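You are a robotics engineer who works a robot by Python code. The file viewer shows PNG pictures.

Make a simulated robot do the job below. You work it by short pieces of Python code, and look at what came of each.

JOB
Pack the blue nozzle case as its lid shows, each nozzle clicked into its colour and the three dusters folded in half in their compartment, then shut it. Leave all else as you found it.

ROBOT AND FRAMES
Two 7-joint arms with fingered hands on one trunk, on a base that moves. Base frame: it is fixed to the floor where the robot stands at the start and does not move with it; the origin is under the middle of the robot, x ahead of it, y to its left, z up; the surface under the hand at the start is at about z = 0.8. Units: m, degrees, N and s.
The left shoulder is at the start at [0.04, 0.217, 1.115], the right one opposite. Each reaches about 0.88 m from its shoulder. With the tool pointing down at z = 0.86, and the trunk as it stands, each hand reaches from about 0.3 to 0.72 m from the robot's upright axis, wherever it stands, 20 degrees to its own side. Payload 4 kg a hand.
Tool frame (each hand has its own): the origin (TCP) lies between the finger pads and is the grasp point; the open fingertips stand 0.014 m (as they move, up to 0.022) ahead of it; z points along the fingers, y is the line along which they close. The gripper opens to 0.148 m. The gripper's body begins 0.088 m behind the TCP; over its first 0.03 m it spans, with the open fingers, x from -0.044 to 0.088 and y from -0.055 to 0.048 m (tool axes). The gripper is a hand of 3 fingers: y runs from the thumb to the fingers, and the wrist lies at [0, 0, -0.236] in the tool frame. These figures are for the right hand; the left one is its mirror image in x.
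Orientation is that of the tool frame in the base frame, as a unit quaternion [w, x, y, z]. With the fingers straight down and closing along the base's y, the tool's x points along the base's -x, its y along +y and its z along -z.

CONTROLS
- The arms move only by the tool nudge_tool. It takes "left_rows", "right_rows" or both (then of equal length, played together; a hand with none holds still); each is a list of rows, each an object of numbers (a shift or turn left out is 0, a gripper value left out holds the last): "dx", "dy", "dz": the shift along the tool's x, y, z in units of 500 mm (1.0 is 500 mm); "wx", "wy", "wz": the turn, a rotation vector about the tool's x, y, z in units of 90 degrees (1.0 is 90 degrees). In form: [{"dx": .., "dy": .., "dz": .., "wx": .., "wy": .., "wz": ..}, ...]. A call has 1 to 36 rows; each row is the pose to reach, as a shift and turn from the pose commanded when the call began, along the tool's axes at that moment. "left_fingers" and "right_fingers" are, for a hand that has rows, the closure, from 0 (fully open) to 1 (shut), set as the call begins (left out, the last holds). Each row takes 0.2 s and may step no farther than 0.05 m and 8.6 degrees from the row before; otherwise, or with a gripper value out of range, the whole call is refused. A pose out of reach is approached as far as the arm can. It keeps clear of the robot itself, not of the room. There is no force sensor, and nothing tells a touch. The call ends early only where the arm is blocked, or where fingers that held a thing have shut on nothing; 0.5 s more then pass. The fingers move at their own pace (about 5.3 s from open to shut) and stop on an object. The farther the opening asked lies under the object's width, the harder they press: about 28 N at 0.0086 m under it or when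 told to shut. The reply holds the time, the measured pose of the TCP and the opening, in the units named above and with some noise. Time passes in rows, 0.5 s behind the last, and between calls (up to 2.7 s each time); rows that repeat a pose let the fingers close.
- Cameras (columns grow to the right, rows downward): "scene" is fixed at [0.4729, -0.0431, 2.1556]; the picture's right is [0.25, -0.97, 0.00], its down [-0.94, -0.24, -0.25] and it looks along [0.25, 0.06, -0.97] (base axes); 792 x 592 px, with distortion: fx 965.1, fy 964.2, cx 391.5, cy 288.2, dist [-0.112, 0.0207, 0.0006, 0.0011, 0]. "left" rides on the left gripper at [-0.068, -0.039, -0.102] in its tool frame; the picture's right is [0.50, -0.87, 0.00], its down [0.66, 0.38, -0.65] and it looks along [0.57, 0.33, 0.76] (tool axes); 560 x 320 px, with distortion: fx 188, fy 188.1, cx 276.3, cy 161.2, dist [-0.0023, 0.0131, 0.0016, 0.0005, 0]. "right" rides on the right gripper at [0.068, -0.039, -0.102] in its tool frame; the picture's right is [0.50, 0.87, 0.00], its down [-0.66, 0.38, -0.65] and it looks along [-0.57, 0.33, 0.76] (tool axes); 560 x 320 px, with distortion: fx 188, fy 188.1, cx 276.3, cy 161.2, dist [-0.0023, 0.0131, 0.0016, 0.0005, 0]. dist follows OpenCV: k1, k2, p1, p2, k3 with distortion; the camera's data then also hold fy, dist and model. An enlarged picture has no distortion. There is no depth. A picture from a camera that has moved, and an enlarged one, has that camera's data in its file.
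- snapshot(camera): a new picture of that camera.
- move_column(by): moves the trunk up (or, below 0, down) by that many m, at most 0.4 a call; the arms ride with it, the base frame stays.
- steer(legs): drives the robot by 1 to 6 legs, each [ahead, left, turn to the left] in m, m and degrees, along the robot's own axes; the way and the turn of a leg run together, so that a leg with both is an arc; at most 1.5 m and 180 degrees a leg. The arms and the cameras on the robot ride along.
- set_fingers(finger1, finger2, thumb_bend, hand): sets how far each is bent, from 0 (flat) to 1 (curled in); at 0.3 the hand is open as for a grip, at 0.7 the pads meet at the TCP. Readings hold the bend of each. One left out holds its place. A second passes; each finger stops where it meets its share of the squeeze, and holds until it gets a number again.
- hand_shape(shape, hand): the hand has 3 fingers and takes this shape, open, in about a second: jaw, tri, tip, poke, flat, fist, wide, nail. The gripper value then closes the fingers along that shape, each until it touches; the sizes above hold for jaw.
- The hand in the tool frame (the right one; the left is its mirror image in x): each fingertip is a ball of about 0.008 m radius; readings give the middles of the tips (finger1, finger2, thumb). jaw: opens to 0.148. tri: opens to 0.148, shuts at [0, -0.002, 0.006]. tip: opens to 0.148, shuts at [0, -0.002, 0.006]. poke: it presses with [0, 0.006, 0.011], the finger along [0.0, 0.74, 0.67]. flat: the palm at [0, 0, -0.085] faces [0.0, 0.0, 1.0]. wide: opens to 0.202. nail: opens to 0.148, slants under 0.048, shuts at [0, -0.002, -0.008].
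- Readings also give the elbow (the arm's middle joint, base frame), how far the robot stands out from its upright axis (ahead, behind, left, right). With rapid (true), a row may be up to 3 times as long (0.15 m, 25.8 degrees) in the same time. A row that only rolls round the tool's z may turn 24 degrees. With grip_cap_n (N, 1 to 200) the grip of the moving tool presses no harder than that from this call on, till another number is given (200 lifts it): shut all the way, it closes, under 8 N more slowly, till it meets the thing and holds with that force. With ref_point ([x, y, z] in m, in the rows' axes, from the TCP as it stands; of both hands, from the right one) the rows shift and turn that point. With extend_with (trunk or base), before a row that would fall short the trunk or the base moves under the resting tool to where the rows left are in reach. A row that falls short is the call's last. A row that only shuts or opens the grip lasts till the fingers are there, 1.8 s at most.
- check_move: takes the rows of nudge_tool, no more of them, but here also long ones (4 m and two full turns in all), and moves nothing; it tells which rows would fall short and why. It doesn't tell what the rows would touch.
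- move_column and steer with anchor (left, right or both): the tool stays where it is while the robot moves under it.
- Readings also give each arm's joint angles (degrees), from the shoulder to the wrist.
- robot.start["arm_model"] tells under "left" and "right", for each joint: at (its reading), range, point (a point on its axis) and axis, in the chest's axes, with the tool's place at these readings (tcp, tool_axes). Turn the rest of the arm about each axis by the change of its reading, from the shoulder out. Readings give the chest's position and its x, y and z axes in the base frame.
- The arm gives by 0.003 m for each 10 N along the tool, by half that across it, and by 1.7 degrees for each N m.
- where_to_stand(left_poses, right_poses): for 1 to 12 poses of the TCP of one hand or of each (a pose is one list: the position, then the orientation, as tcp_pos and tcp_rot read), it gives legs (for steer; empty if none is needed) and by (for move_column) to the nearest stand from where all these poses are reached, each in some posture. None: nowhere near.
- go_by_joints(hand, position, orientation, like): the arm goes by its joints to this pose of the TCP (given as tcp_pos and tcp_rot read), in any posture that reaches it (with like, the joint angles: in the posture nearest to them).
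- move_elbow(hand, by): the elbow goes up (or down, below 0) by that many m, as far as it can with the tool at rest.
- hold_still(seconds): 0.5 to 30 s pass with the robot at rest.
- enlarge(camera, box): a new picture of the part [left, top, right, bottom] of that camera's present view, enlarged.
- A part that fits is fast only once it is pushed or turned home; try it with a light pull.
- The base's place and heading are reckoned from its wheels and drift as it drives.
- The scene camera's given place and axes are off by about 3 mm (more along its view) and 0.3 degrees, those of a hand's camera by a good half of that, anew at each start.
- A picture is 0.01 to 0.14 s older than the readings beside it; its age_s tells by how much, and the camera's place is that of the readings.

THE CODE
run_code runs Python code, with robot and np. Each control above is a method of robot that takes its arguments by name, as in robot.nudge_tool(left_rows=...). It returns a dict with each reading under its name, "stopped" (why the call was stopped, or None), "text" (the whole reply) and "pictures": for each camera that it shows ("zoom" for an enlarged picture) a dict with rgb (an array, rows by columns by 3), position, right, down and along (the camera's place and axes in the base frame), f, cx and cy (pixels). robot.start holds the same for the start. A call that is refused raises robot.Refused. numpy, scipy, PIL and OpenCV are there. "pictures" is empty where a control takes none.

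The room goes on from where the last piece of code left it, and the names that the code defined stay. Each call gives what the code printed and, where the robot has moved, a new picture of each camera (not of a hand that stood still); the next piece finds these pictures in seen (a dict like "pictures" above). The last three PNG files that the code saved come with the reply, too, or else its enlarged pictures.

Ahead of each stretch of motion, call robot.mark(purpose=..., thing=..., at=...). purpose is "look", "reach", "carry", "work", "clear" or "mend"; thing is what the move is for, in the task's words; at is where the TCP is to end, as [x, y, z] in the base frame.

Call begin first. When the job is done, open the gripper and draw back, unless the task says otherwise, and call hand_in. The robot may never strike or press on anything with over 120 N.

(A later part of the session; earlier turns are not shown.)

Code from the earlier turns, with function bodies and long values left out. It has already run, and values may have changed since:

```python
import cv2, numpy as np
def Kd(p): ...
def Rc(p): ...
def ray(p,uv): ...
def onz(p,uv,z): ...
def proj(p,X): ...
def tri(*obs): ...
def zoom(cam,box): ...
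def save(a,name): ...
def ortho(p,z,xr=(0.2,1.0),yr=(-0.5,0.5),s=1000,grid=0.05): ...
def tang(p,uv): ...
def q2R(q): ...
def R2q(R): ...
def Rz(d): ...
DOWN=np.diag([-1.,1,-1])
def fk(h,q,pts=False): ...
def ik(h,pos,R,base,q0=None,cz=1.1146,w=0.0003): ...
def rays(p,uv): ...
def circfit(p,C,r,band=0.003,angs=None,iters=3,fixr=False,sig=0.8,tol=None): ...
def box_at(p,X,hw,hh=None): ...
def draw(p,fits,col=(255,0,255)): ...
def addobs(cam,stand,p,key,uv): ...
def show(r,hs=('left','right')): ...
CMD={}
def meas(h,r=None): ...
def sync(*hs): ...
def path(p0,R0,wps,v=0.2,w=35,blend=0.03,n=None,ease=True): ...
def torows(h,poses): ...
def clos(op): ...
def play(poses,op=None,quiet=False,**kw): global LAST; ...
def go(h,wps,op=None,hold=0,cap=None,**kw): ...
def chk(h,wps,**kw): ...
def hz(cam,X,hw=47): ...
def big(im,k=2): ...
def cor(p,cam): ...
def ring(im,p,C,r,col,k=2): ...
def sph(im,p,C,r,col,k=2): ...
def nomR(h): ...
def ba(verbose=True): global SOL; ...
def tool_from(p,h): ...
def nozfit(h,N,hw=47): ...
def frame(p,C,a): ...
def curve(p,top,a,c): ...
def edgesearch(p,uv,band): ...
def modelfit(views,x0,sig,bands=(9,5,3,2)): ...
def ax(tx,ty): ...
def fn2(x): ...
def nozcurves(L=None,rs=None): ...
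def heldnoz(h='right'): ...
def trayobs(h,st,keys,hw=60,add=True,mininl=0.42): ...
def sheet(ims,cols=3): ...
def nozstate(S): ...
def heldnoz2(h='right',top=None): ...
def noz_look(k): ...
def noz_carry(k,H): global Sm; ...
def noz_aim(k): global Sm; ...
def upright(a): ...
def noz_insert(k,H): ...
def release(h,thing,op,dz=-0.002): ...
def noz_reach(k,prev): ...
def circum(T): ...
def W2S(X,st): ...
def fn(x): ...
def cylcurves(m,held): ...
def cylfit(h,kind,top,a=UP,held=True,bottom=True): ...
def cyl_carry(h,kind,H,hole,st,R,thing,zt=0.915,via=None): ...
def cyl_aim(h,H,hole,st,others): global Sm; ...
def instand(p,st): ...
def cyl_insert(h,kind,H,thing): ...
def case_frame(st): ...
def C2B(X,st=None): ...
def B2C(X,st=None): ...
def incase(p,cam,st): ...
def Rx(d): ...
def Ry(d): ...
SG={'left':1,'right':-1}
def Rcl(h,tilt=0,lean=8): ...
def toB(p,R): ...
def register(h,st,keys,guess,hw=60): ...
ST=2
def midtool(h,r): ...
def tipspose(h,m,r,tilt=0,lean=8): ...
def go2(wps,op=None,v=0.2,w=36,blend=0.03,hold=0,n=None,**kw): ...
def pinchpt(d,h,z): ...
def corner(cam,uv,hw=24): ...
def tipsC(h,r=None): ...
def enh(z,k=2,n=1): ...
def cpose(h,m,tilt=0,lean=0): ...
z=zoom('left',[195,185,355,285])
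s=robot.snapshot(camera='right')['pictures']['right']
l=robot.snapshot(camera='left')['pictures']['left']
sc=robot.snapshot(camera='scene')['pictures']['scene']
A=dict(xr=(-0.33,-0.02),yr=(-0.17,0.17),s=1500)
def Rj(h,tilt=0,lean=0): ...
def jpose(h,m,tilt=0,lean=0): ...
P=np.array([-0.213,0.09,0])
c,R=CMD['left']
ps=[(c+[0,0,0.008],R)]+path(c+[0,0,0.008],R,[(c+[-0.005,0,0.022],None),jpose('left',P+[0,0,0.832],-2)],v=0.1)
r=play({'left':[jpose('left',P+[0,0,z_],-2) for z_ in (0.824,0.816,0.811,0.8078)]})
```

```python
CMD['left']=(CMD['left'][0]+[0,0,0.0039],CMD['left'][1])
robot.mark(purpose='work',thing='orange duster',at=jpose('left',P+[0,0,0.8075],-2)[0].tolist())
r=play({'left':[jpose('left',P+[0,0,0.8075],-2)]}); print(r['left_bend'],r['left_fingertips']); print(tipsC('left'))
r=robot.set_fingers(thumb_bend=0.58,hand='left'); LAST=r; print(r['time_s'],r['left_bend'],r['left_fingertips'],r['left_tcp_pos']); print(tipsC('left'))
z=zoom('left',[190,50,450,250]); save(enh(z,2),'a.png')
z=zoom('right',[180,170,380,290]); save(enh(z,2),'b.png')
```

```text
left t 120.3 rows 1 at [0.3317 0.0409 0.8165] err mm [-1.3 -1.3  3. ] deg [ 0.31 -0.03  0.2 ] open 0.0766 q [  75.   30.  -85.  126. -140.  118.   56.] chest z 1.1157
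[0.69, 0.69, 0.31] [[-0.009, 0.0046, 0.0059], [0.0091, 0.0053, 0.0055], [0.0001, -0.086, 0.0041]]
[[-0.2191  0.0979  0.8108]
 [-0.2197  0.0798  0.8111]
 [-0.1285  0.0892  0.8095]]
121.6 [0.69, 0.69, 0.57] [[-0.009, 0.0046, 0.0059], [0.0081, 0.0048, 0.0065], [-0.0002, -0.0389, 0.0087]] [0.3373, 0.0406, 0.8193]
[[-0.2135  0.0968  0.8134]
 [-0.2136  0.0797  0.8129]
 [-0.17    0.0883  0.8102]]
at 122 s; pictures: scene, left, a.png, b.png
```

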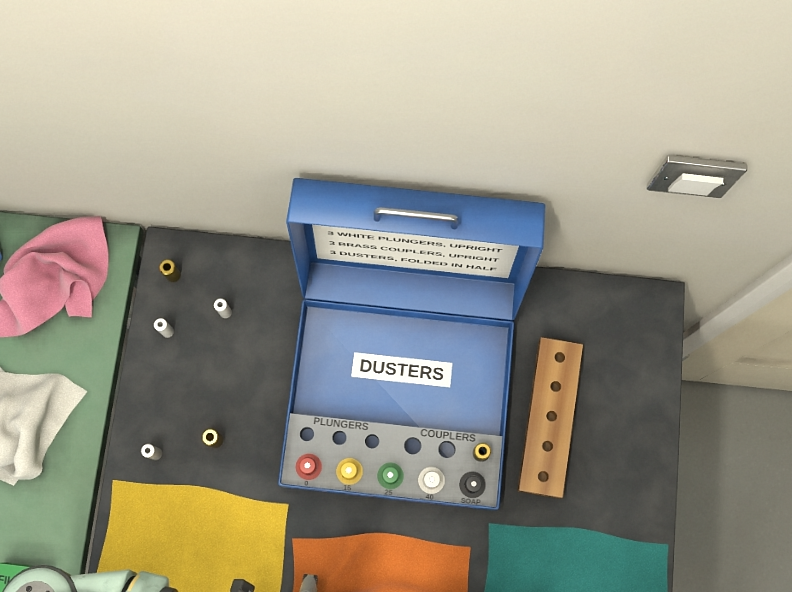

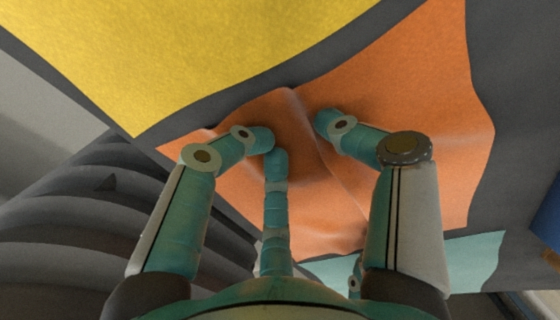

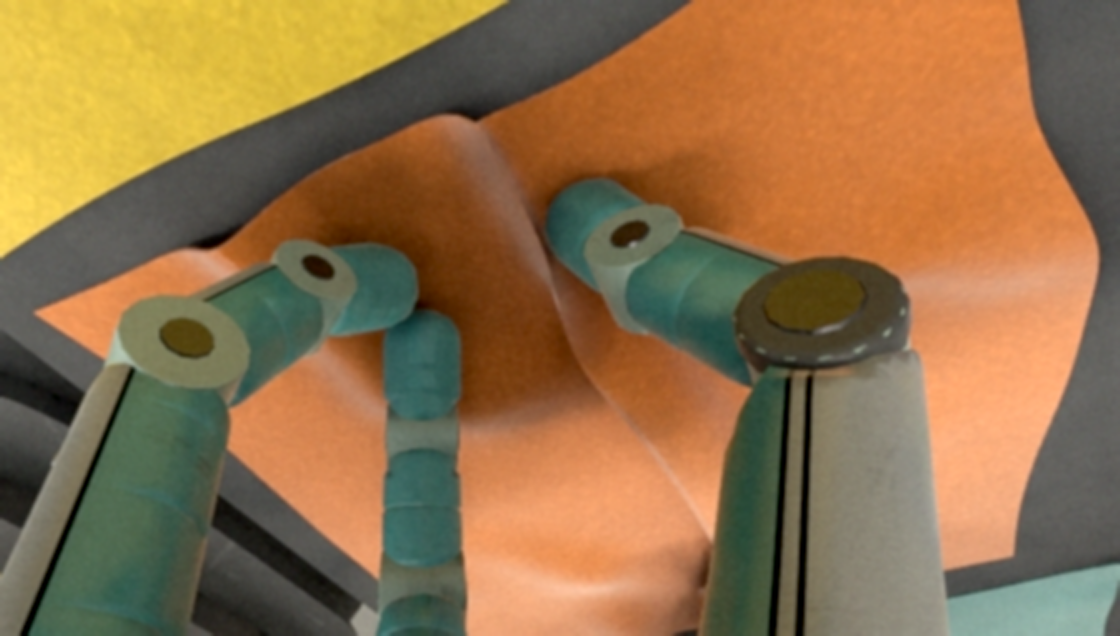

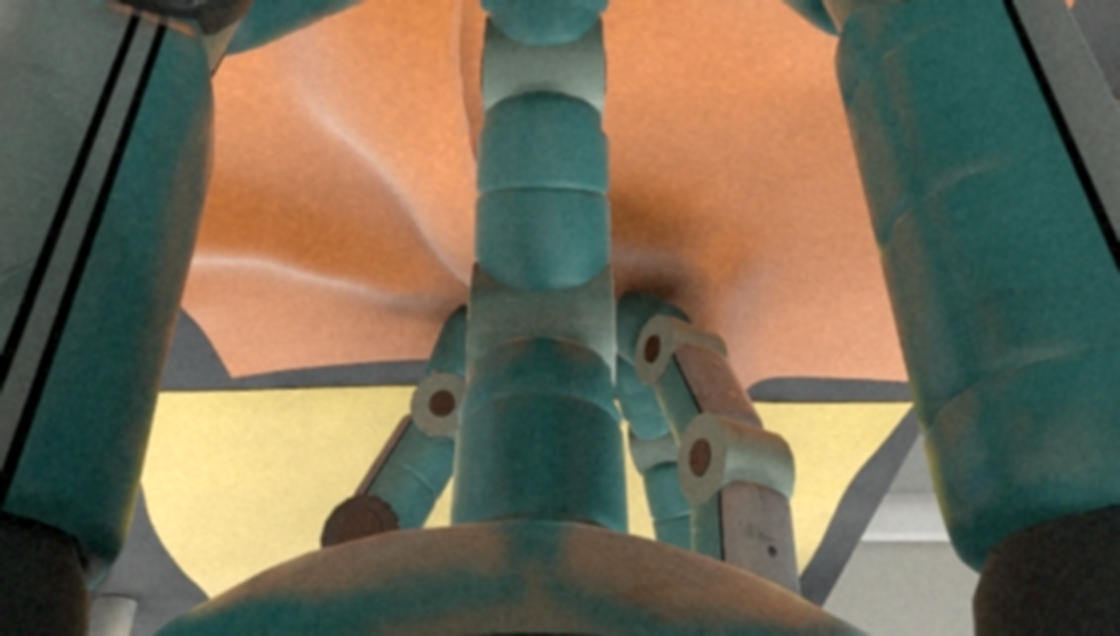

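```python
r=play({'left':[jpose('left',P+[0,0,0.8072],2)]}); print(r['left_bend'],r['left_fingertips']); print(tipsC('left'))
r=robot.set_fingers(thumb_bend=0.76,hand='left'); LAST=r; print(r['time_s'],r['left_bend'],r['left_fingertips'],r['left_tcp_pos'],r['left_opening']); print(tipsC('left'))
z=zoom('left',[200,80,380,220]); save(enh(z,2),'a.png')
z=zoom('right',[220,200,340,280]); save(enh(z,2),'b.png')
```

```text
left t 122.7 rows 1 at [0.333  0.0406 0.8162] err mm [ 0.4 -1.5  3. ] deg [ 0.19 -0.1   0.29] open 0.0228 q [  76.   30.  -86.  129. -144.  118.   59.] chest z 1.1156
[0.69, 0.7, 0.57] [[-0.009, 0.0038, 0.0061], [0.0085, 0.0028, 0.0062], [0.0, -0.0328, 0.0063]]
[[-0.2166  0.0975  0.81  ]
 [-0.2155  0.08    0.8099]
 [-0.18    0.0886  0.8111]]
123.7 [0.69, 0.69, 0.69] [[-0.0079, 0.0065, 0.0061], [0.0083, 0.0061, 0.0055], [0.0007, -0.0087, 0.006]] [0.3346, 0.041, 0.8167] 0.0026
[[-0.2177  0.0965  0.8104]
 [-0.2172  0.0803  0.811 ]
 [-0.2025  0.088   0.811 ]]
at 124 s; pictures: scene, left, a.png, b.png
```

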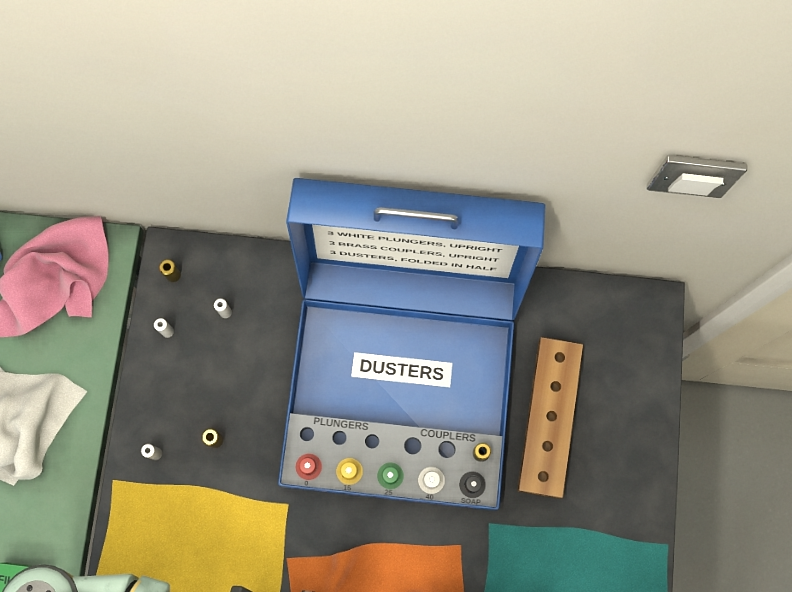

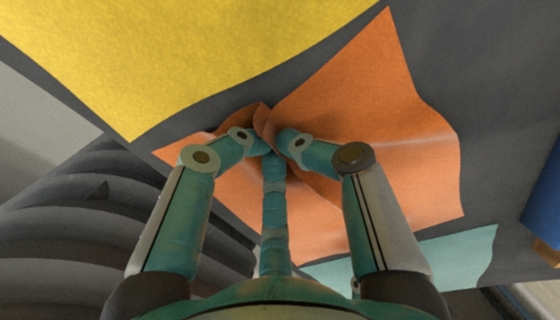

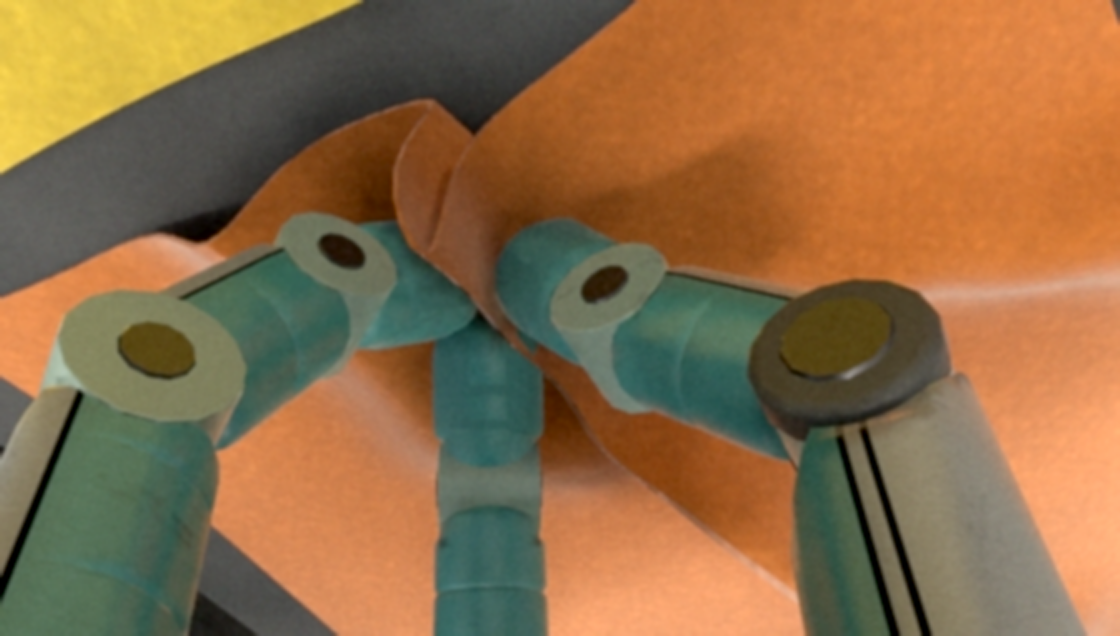

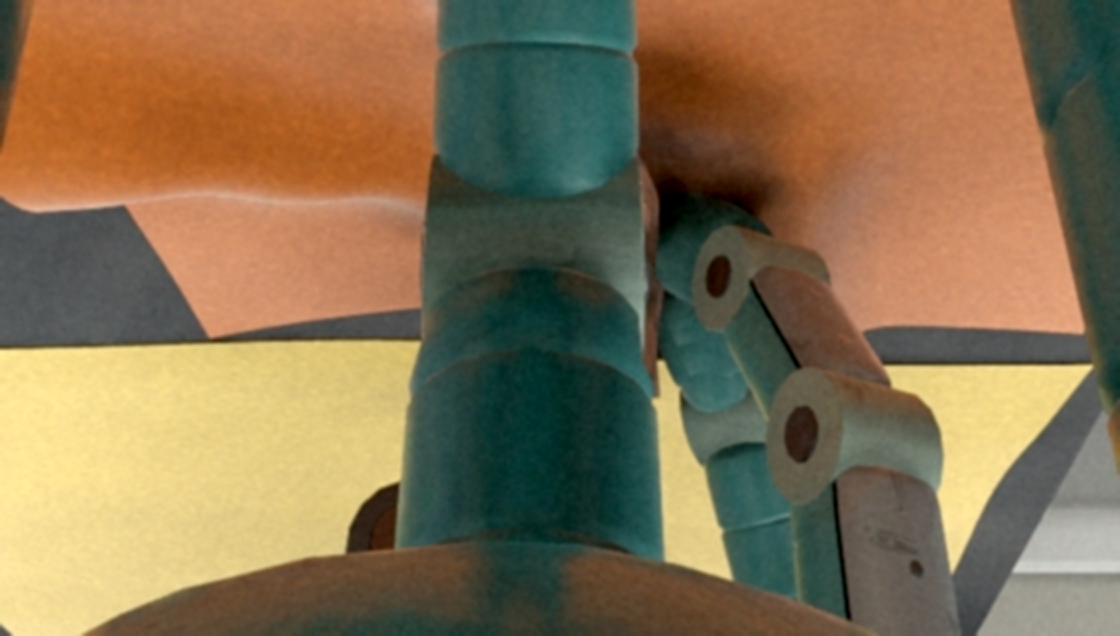

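```python
def maps(xr=(-0.33,-0.02),yr=(-0.17,0.17),z=0.8025,name='a.png'):
    s=robot.snapshot(camera='right')['pictures']['right']; l=robot.snapshot(camera='left')['pictures']['left']; sc=robot.snapshot(camera='scene')['pictures']['scene']
    A=dict(xr=xr,yr=yr,s=1500)
    save(np.hstack([ortho(incase(sc,'scene',0),z,**A),ortho(incase(l,'left',ST),z,**A),ortho(incase(s,'right',ST),z,**A)]),name); return l,s
l,s=maps()
z=zoom('right',[110,20,450,210]); save(enh(z),'b.png')
```

```text
at 124 s; pictures: a.png, b.png
```

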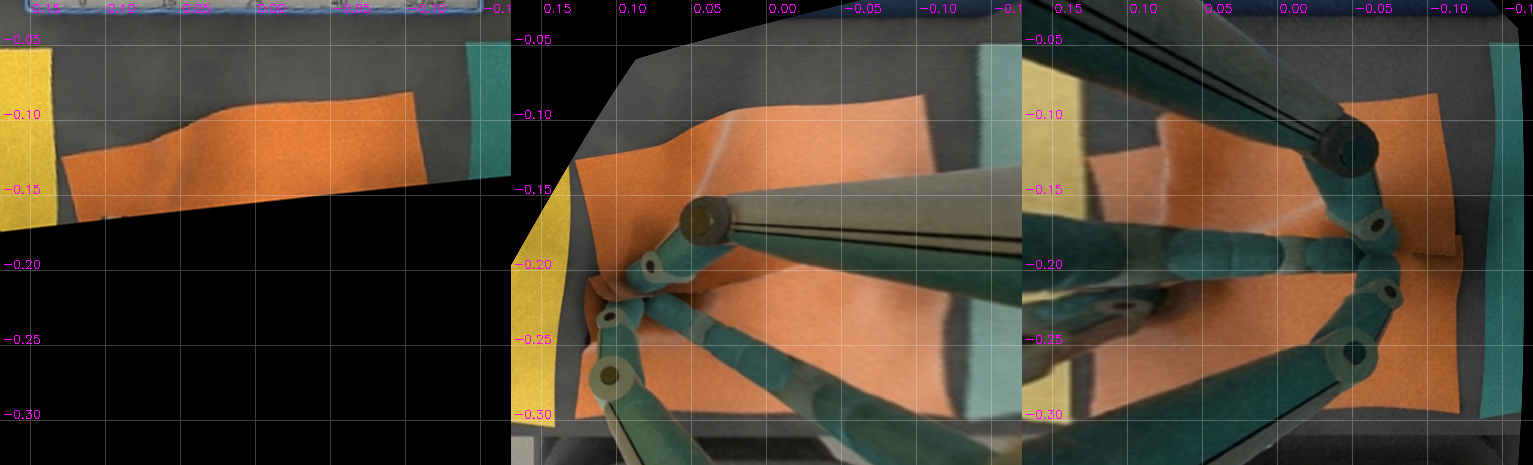

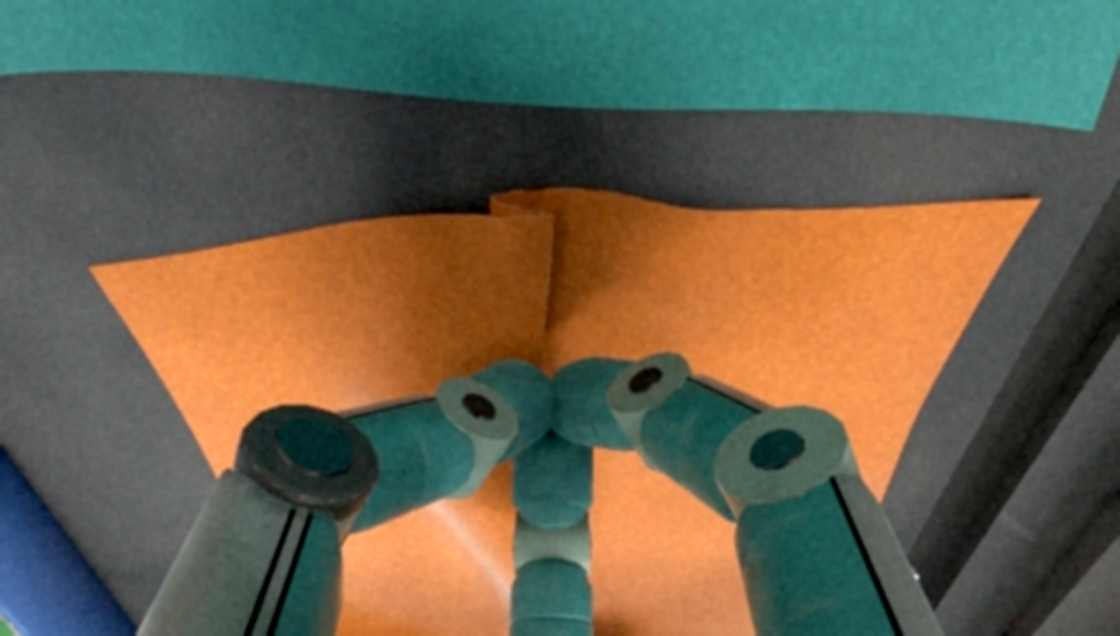

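```python
PR=np.array([-0.208,-0.088,0])
robot.mark(purpose='mend',thing='orange duster',at=jpose('right',PR+[0,0,0.807],0)[0].tolist())
CMD['right']=(CMD['right'][0]+[0,0,0.001],CMD['right'][1])
r=play({'right':path(*CMD['right'],[jpose('right',PR+[0,0,0.826],-0.5)],v=0.1)})
r=robot.set_fingers(finger1=0.69,finger2=0.69,thumb_bend=0.52,hand='right'); LAST=r; print(r['time_s'],r['right_bend'],r['right_fingertips'])
r=play({'right':[jpose('right',PR+[0,0,z_],-0.5) for z_ in (0.818,0.812,0.8072)]}); print(r['right_bend'],r['right_fingertips']); print(tipsC('right'))
r=robot.set_fingers(thumb_bend=0.3,hand='right'); LAST=r; print(r['time_s'],r['right_bend'],r['right_fingertips']); print(tipsC('right'))
```

```text
right t 125.6 rows 7 at [ 0.363  -0.1339  0.831 ] err mm [ 0.5 -0.5 -1. ] deg [-0.04 -0.1   0.13] open 0.0 q [  80.   28.  -88.  126. -136.  114.   60.] chest z 1.1157
126.7 [0.69, 0.69, 0.52] [[0.0098, 0.0055, 0.0056], [-0.0088, 0.0059, 0.0065], [-0.0005, -0.0409, 0.0062]]
right t 127.9 rows 3 at [ 0.3622 -0.1342  0.8152] err mm [-0.3 -0.8  2. ] deg [ 0.05 -0.17  0.04] open 0.0323 q [  78.   28.  -89.  125. -138.  112.   60.] chest z 1.1158
[0.69, 0.69, 0.52] [[0.0098, 0.0055, 0.0056], [-0.0091, 0.0043, 0.0054], [-0.0005, -0.0409, 0.0062]]
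[[-0.2139 -0.0985  0.8096]
 [-0.2127 -0.0796  0.8098]
 [-0.1675 -0.0882  0.8088]]
129.2 [0.69, 0.69, 0.43] [[0.0098, 0.0055, 0.0056], [-0.0091, 0.0043, 0.0054], [-0.0002, -0.0584, 0.0089]]
[[-0.2149 -0.0984  0.8104]
 [-0.2137 -0.0795  0.8107]
 [-0.151  -0.0883  0.8078]]
at 129 s; pictures: scene, right
```

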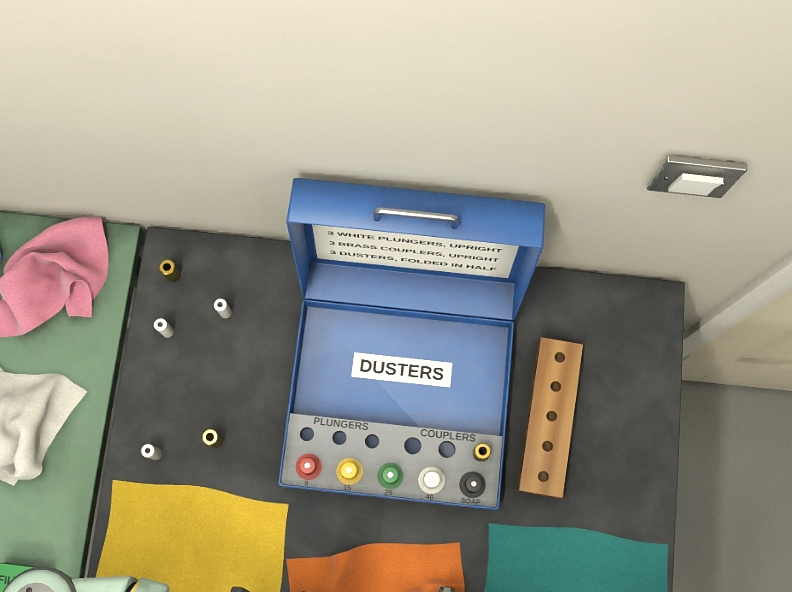

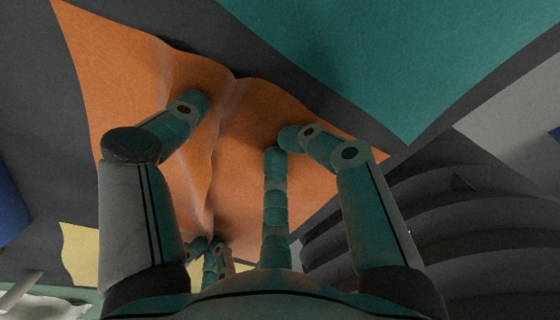

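```python
z=zoom('right',[130,20,390,220]); save(enh(z),'a.png')
robot.mark(purpose='work',thing='orange duster',at=CMD['right'][0].tolist())
r=play({'right':[jpose('right',PR+[0,0,0.8068],1)]}); print(r['right_bend'],r['right_fingertips']); print(tipsC('right'))
r=robot.set_fingers(thumb_bend=0.76,hand='right'); LAST=r; print(r['time_s'],r['right_bend'],r['right_fingertips'],r['right_opening']); print(tipsC('right'))
z=zoom('right',[180,70,380,220]); save(enh(z),'b.png')
```

```text
right t 130.1 rows 1 at [ 0.3619 -0.1341  0.8153] err mm [-0.5 -0.6  2.5] deg [ 0.03 -0.22  0.13] open 0.0701 q [  78.   28.  -90.  126. -139.  112.   61.] chest z 1.1157
[0.69, 0.69, 0.34] [[0.0091, 0.0063, 0.0059], [-0.009, 0.006, 0.0056], [-0.0001, -0.0793, 0.0073]]
[[-0.2148 -0.0977  0.8093]
 [-0.2146 -0.0796  0.8096]
 [-0.1292 -0.0883  0.8097]]
131.6 [0.69, 0.69, 0.68] [[0.0081, 0.0056, 0.0048], [-0.0084, 0.0054, 0.0062], [0.0002, -0.0092, 0.0046]] 0.0018
[[-0.2114 -0.0963  0.8101]
 [-0.2111 -0.0798  0.8088]
 [-0.1966 -0.0884  0.8107]]
at 132 s; pictures: scene, right, a.png, b.png
```

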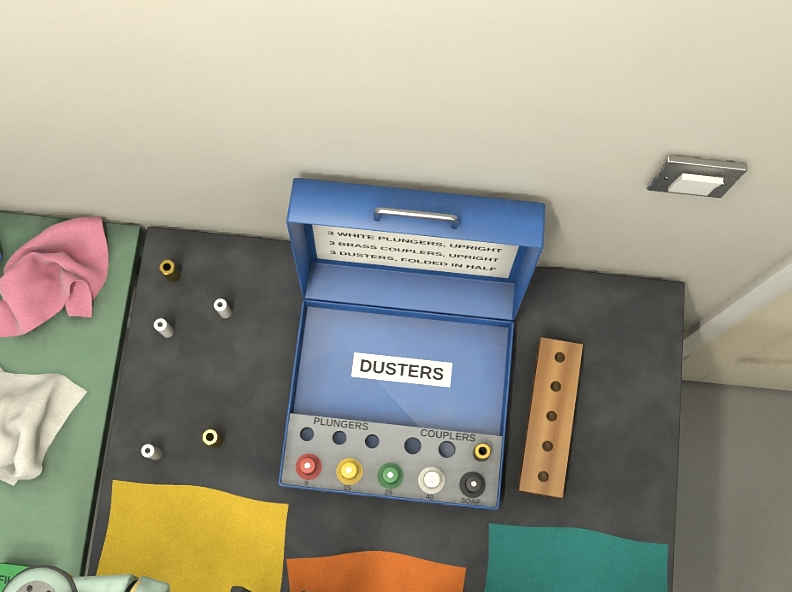

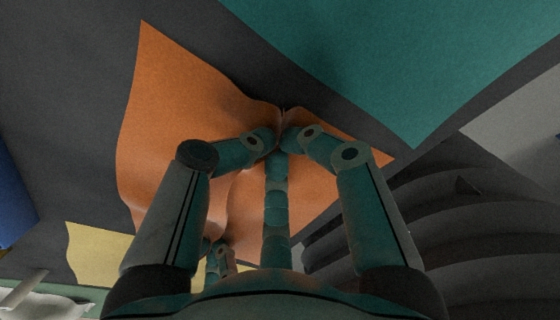

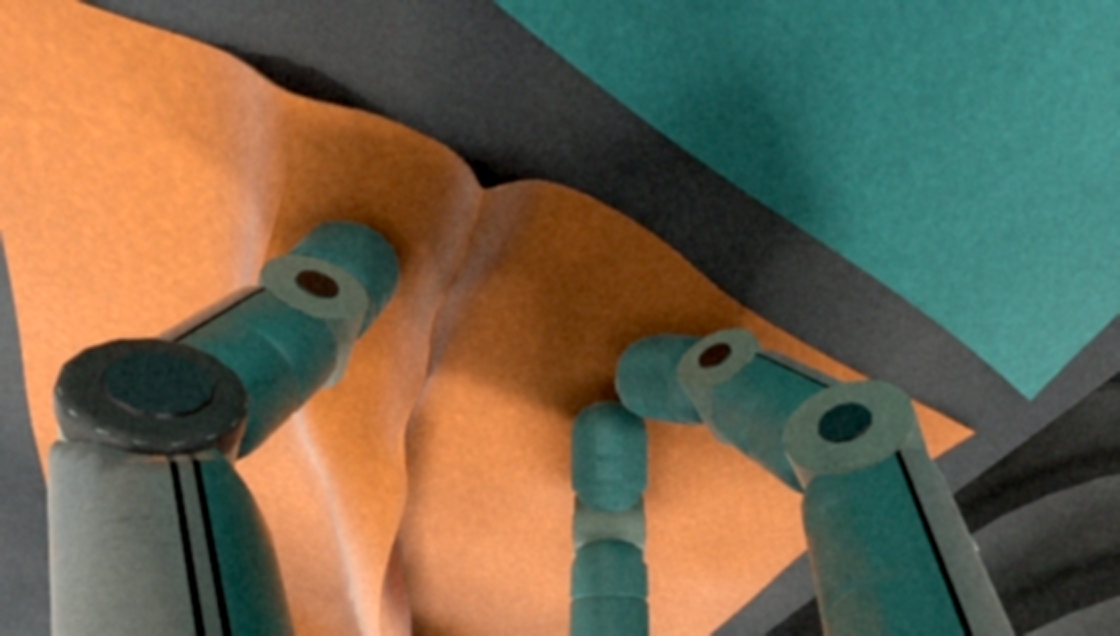

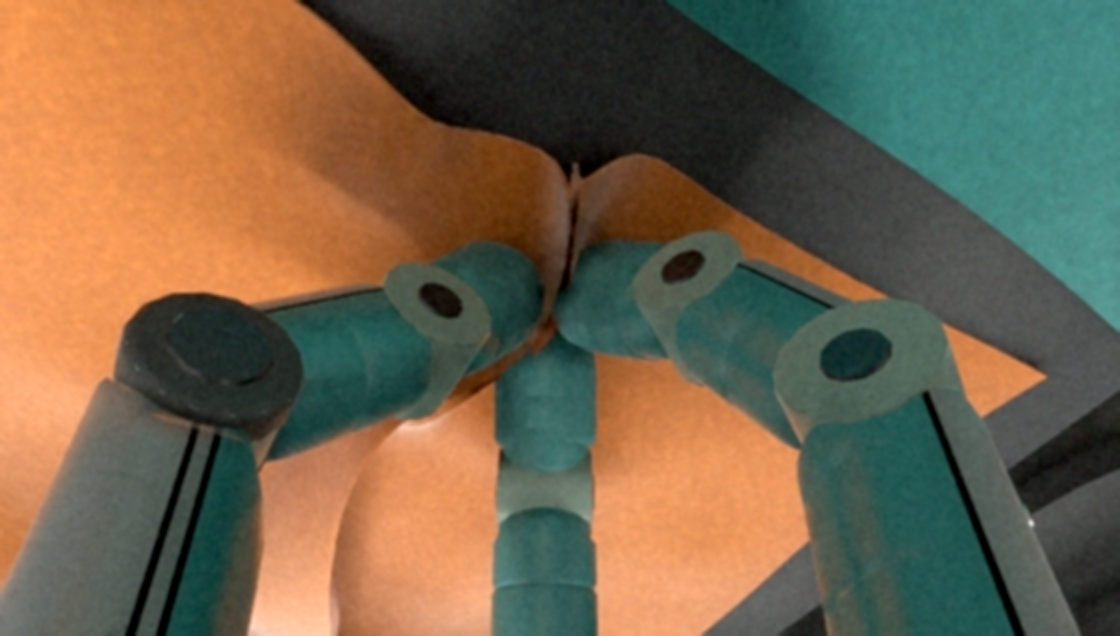

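```python
robot.mark(purpose='carry',thing='orange duster',at=C2B([0.1,-0.09,0.835]).tolist())
r=play({h:[(CMD[h][0]+[0,0,d],CMD[h][1]) for d in (0.005,0.013,0.025,0.038,0.05)] for h in SG})
for h in SG: print(h,r[h+'_bend'],r[h+'_opening'])
```

```text
left t 133.2 rows 5 at [0.3318 0.0415 0.8642] err mm [-0.8 -0.6  1. ] deg [0.24 0.31 0.21] open 0.0022 q [  81.   29.  -82.  130. -138.  121.   58.] chest z 1.1156
right t 133.2 rows 5 at [ 0.3623 -0.134   0.862 ] err mm [-0.1 -0.5 -0.8] deg [ 0.01 -0.06  0.13] open 0.0014 q [  84.   28.  -86.  128. -134.  116.   60.] chest z 1.1156
left [0.68, 0.67, 0.69] 0.0022
right [0.68, 0.67, 0.71] 0.0014
at 133 s; pictures: scene, right, left
```

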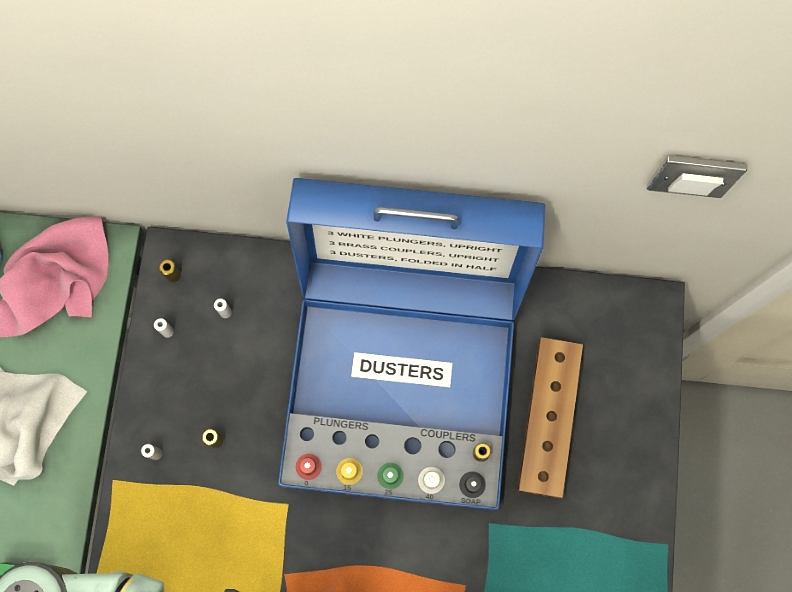

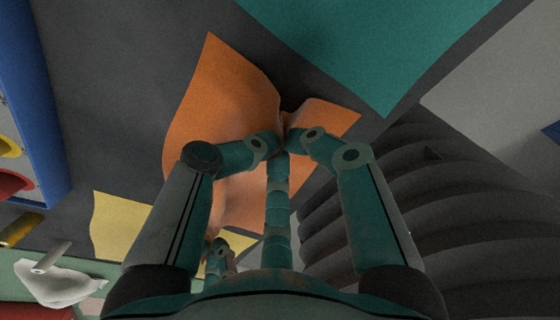

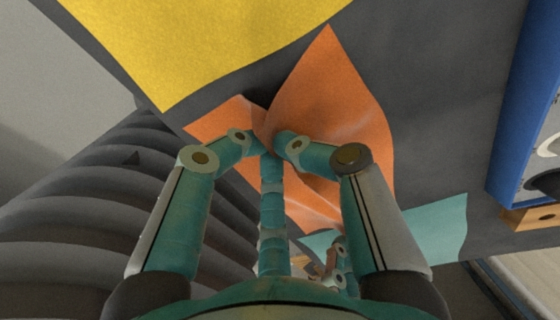

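```python
r=go2({h:[jpose(h,[-0.2,SG[h]*0.09,0.915],2),jpose(h,[-0.11,SG[h]*0.091,0.985],10)] for h in SG},v=0.12)
for h in SG: print(h,r[h+'_bend'],r[h+'_opening'])
ims=[enh(zoom(h,[160,40,400,280]),1.6) for h in SG]; save(np.hstack(ims),'a.png')
```

```text
left t 135.8 rows 10 at [0.4341 0.0562 0.9914] err mm [ 0.5 -1.1  0.5] deg [0.16 0.17 0.26] open 0.0022 q [  98.   28.  -79.  112. -132.  125.   40.] chest z 1.1162
right t 135.8 rows 10 at [ 0.4587 -0.1227  0.9903] err mm [-0.2  0.3 -0.6] deg [ 0.04 -0.33  0.24] open 0.0014 q [ 101.   28.  -83.  112. -127.  119.   45.] chest z 1.1162
left [0.68, 0.67, 0.7] 0.0022
right [0.68, 0.67, 0.71] 0.0014
at 137 s; pictures: scene, right, left, a.png
```

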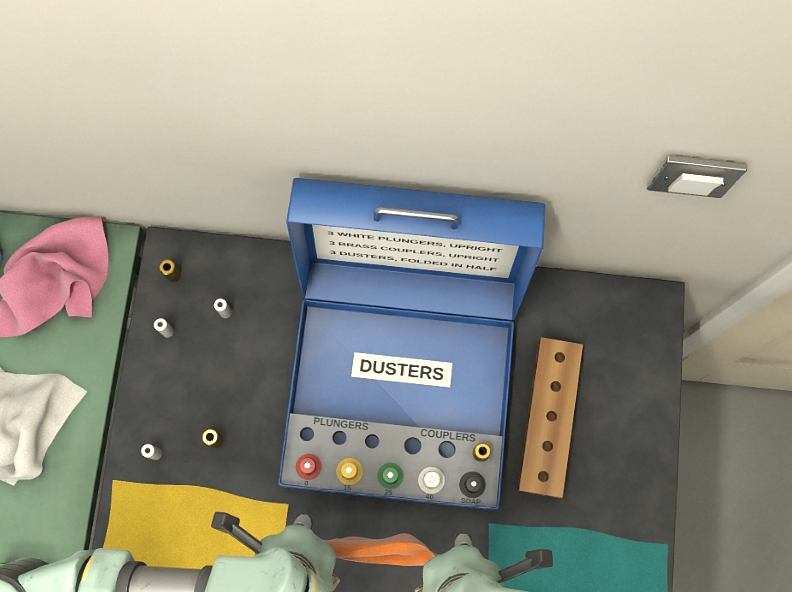

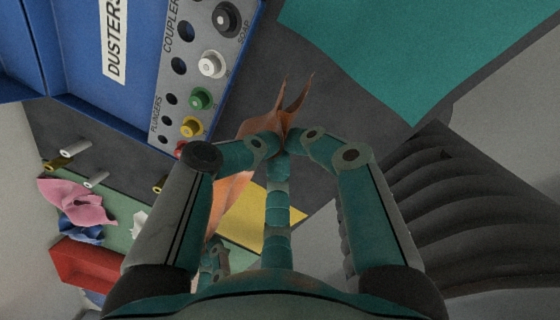

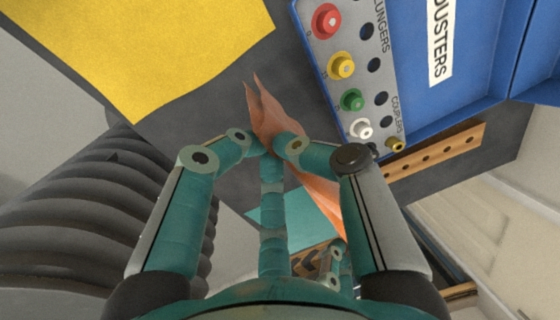

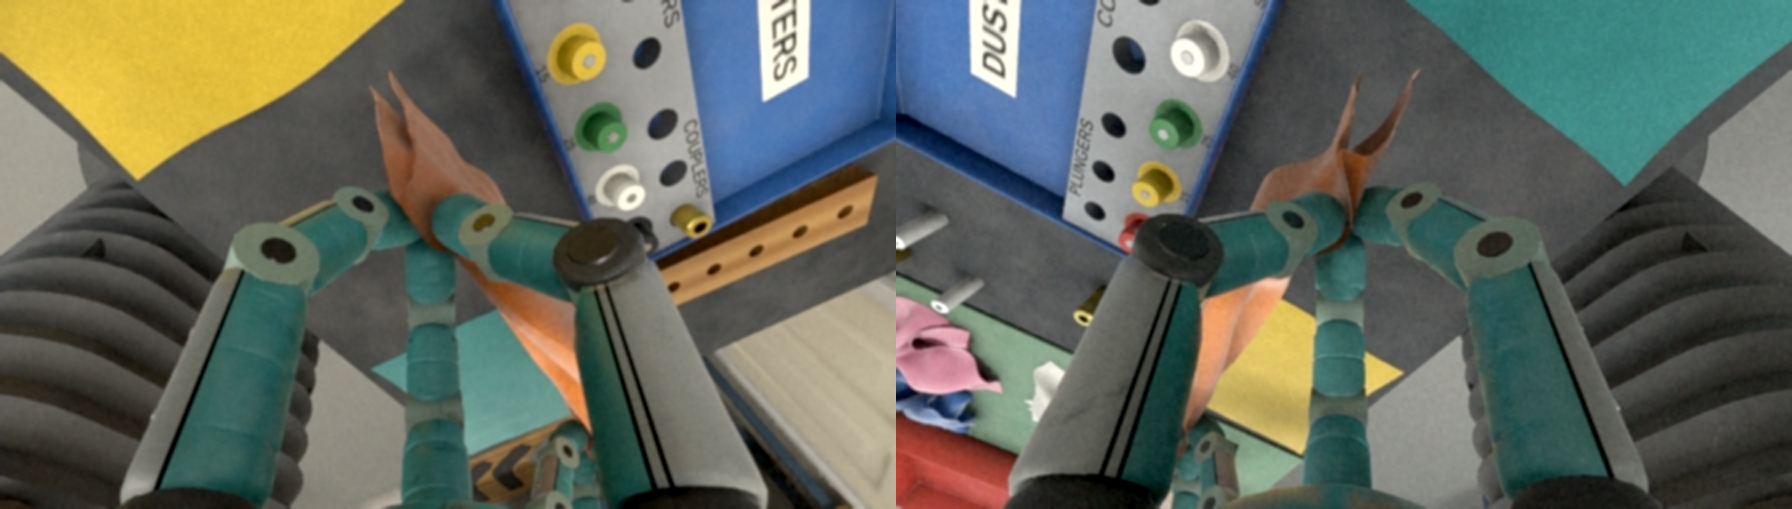

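```python
l=robot.snapshot(camera='left')['pictures']['left']; s=robot.snapshot(camera='right')['pictures']['right']
o,ims=trayobs('left',2,['p1','p2','p3','c1','c2'],mininl=0.8)
o,ims=trayobs('right',2,['p1','p2','p3','c1','c2'],mininl=0.8)
ba()
for h,p,uvs in [('left',l,[(243,82),(253,72)]),('right',s,[(286,73),(315,70)])]:
    print(h,'tips',tipsC(h).mean(0))
    for uv in uvs: print('  ',uv,[onz(incase(p,h,2),uv,z_) for z_ in (0.865,0.875,0.885,0.895)])
z=zoom('scene',[310,505,460,585]); save(z['rgb'],'a.png')
```

```text
p2 seen-model mm [-1.27 -1.8 ] inl 1.0
   p3 seen-model mm [-1.15 -1.84] inl 1.0
   c1 seen-model mm [-1.09 -1.9 ] inl 1.0
   c2 seen-model mm [-1.   -1.96] inl 1.0
   p1 seen-model mm [-0.04  0.1 ] inl 1.0
   p2 seen-model mm [0.01 0.11] inl 1.0
   p3 seen-model mm [-0.02  0.07] inl 1.0
   c1 seen-model mm [-0.01  0.03] inl 1.0
   c2 seen-model mm [-0.04  0.04] inl 1.0
cost 19.7 obs 85
tray [ 3.41  2.15  0.43  0.07 -0.12] +- [0.84 0.65 0.87 1.77 0.73]
scene [-0.38 -0.66  1.49  2.   -0.66 -0.05] +- [2.66 2.67 1.33 2.09 2.01 1.78]
right [ 0.99 -0.48 -2.01 -3.19 -1.57 -2.28] +- [0.25 0.6  0.77 0.91 1.15 1.01]
left [ 0.12 -0.76 -0.88  2.04  0.11  0.2 ] +- [0.43 0.72 0.93 2.39 2.15 2.25]
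('st', 1) [  0.42   2.29 -10.07] +- [0.76 1.1  1.55]
('st', 2) [-0.76  2.02 -1.66] +- [0.95 1.3  1.79]
left tips [-0.1137  0.09    0.9849]
   (243, 82) [array([-0.1192,  0.1159,  0.865 ]), array([-0.1179,  0.1178,  0.875 ]), array([-0.1166,  0.1196,  0.885 ]), array([-0.1153,  0.1214,  0.895 ])]
   (253, 72) [array([-0.1034,  0.1186,  0.865 ]), array([-0.1028,  0.1204,  0.875 ]), array([-0.1022,  0.1221,  0.885 ]), array([-0.1016,  0.1238,  0.895 ])]
right tips [-0.1138 -0.0894  0.9835]
   (286, 73) [array([-0.0914, -0.1091,  0.865 ]), array([-0.0914, -0.1113,  0.875 ]), array([-0.0914, -0.1135,  0.885 ]), array([-0.0913, -0.1157,  0.895 ])]
   (315, 70) [array([-0.1173, -0.129 ,  0.865 ]), array([-0.1162, -0.1304,  0.875 ]), array([-0.1151, -0.1317,  0.885 ]), array([-0.1139, -0.1331,  0.895 ])]
at 137 s; pictures: a.png
```

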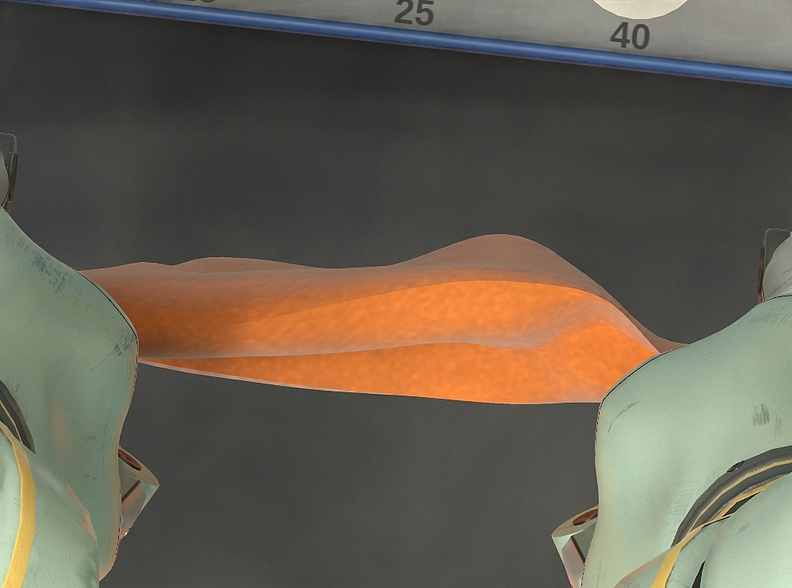

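```python
W={h:[jpose(h,[0.205,SG[h]*0.091,0.985],38),jpose(h,[0.219,SG[h]*0.091,0.945],40)] for h in SG}
n=max(len(path(*CMD[h],W[h],v=0.15)) for h in SG)
print(robot.check_move(**{h+'_rows':torows(h,path(*CMD[h],W[h],v=0.15,n=n)) for h in SG})['text'])
r=go2(W,v=0.15)
for h in SG: print(h,r[h+'_bend'],r[h+'_opening'],tipsC(h).mean(0))
ims=[enh(zoom(h,[130,20,430,280]),1.6) for h in SG]; save(np.hstack(ims),'a.png')
z=zoom('scene',[280,250,530,440]); save(z['rgb'],'b.png')
```

```text
every row is in reach
left fingertips at the last pose, as now bent (base frame): [[0.753, 0.11, 0.937], [0.755, 0.093, 0.937], [0.763, 0.103, 0.949]]
right fingertips at the last pose, as now bent (base frame): [[0.78, -0.085, 0.938], [0.778, -0.067, 0.939], [0.788, -0.076, 0.95]]
left t 141.0 rows 14 at [0.7562 0.1015 0.949 ] err mm [-0.2 -1.  -0.6] deg [0.37 0.33 0.15] open 0.0022 q [  88.   10.  -80.   51. -147.   78.   23.] chest z 1.1157
right t 141.0 rows 14 at [ 0.7824 -0.0769  0.9487] err mm [ 0.6  0.8 -0.9] deg [ 0.09 -0.05  0.05] open 0.0014 q [  89.    9.  -83.   50. -144.   76.   25.] chest z 1.1157
left [0.68, 0.67, 0.7] 0.0022 [0.2155 0.0899 0.9416]
right [0.68, 0.67, 0.71] 0.0014 [ 0.2169 -0.0891  0.9414]
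at 141 s; pictures: scene, right, left, a.png, b.png
```

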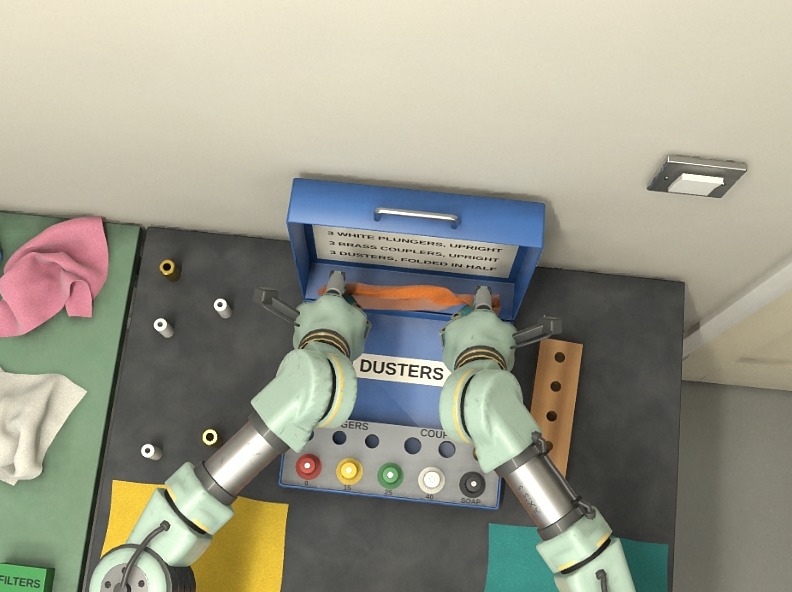

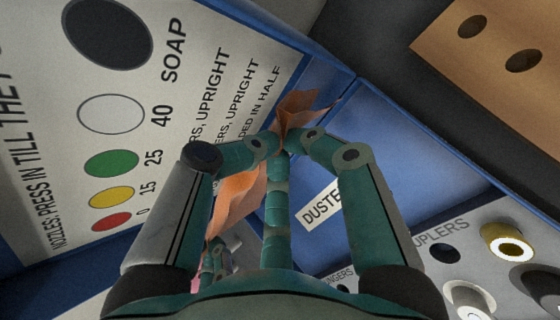

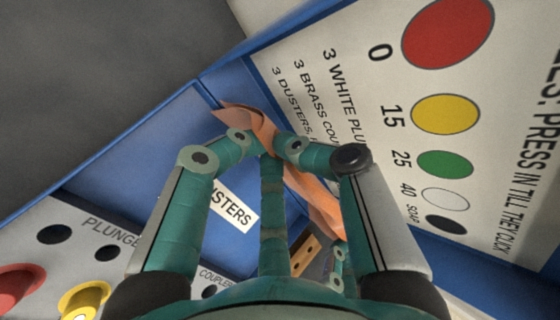

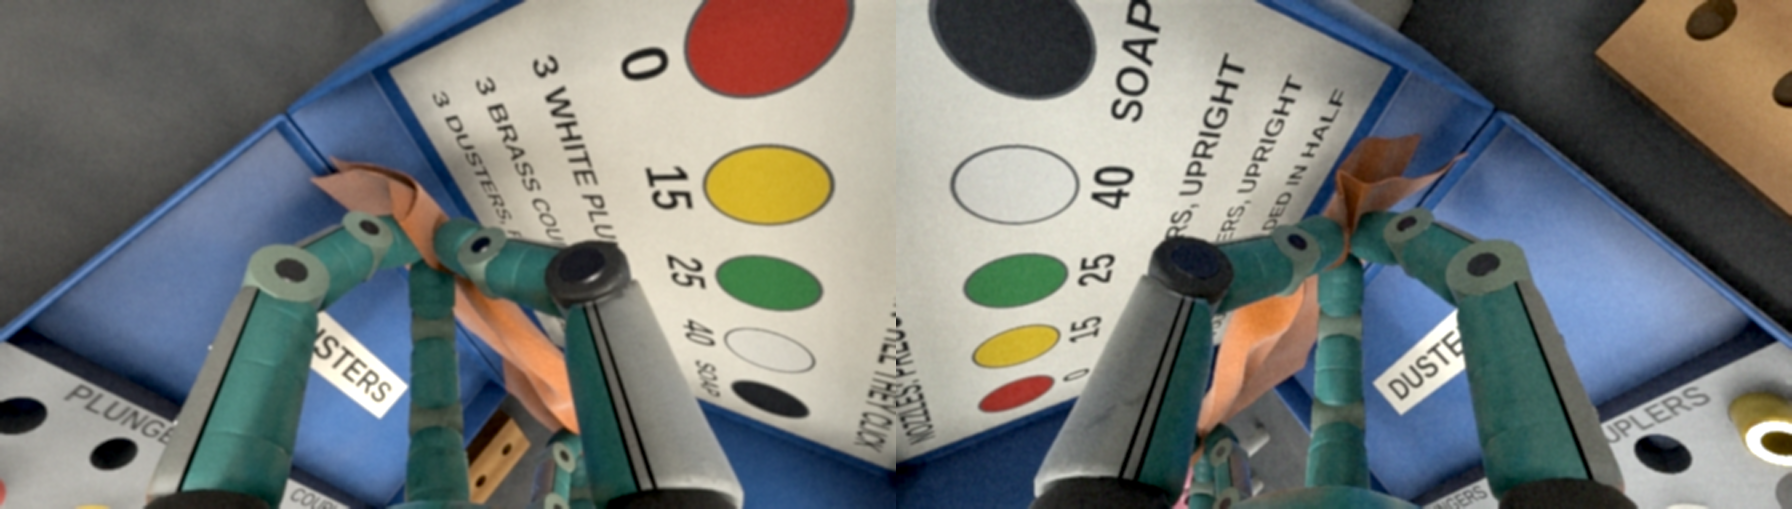

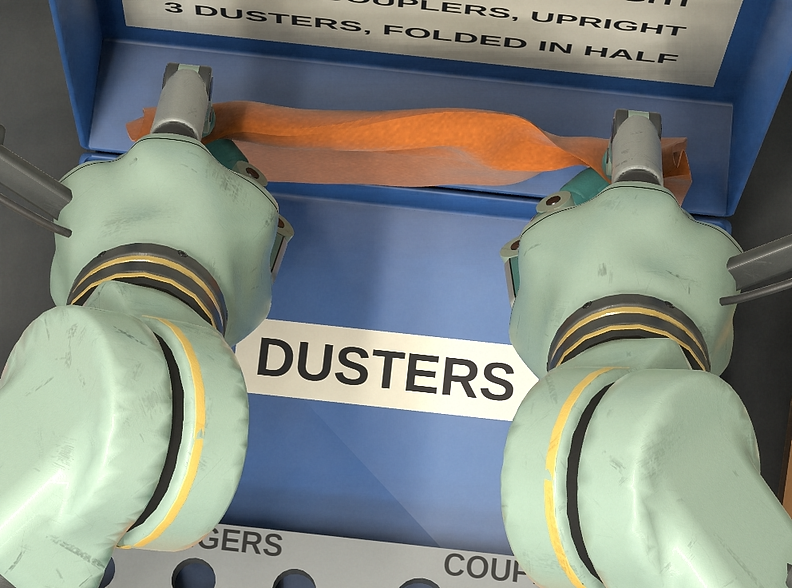

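```python
robot.mark(purpose='work',thing='orange duster',at=C2B([0.104,-0.091,0.83]).tolist())
r=go2({h:[jpose(h,[u,SG[h]*0.091,z_],t) for u,z_,t in [(0.210,0.924,38),(0.192,0.905,34),(0.164,0.885,28),(0.136,0.862,22)]] for h in SG},v=0.07,blend=0.01)
for h in SG: print(h,r[h+'_bend'],r[h+'_opening'],tipsC(h).mean(0))
ims=[enh(zoom(h,[130,20,430,280]),1.6) for h in SG]; save(np.hstack(ims),'a.png')
z=zoom('scene',[280,270,530,460]); save(z['rgb'],'b.png')
```

```text
left t 144.6 rows 11 at [0.6746 0.0912 0.8668] err mm [-1.2  0.  -0.8] deg [0.08 0.1  0.02] open 0.0022 q [  85.   13.  -84.   60. -140.   91.   20.] chest z 1.1157
right t 144.6 rows 11 at [ 0.7013 -0.0882  0.867 ] err mm [ 0.1  0.9 -0.6] deg [-0.14 -0.33  0.05] open 0.0014 q [  86.   12.  -87.   59. -138.   89.   22.] chest z 1.1157
left [0.68, 0.67, 0.7] 0.0022 [0.1309 0.091  0.8595]
right [0.68, 0.67, 0.71] 0.0014 [ 0.1327 -0.0891  0.8597]
at 145 s; pictures: scene, right, left, a.png, b.png
```

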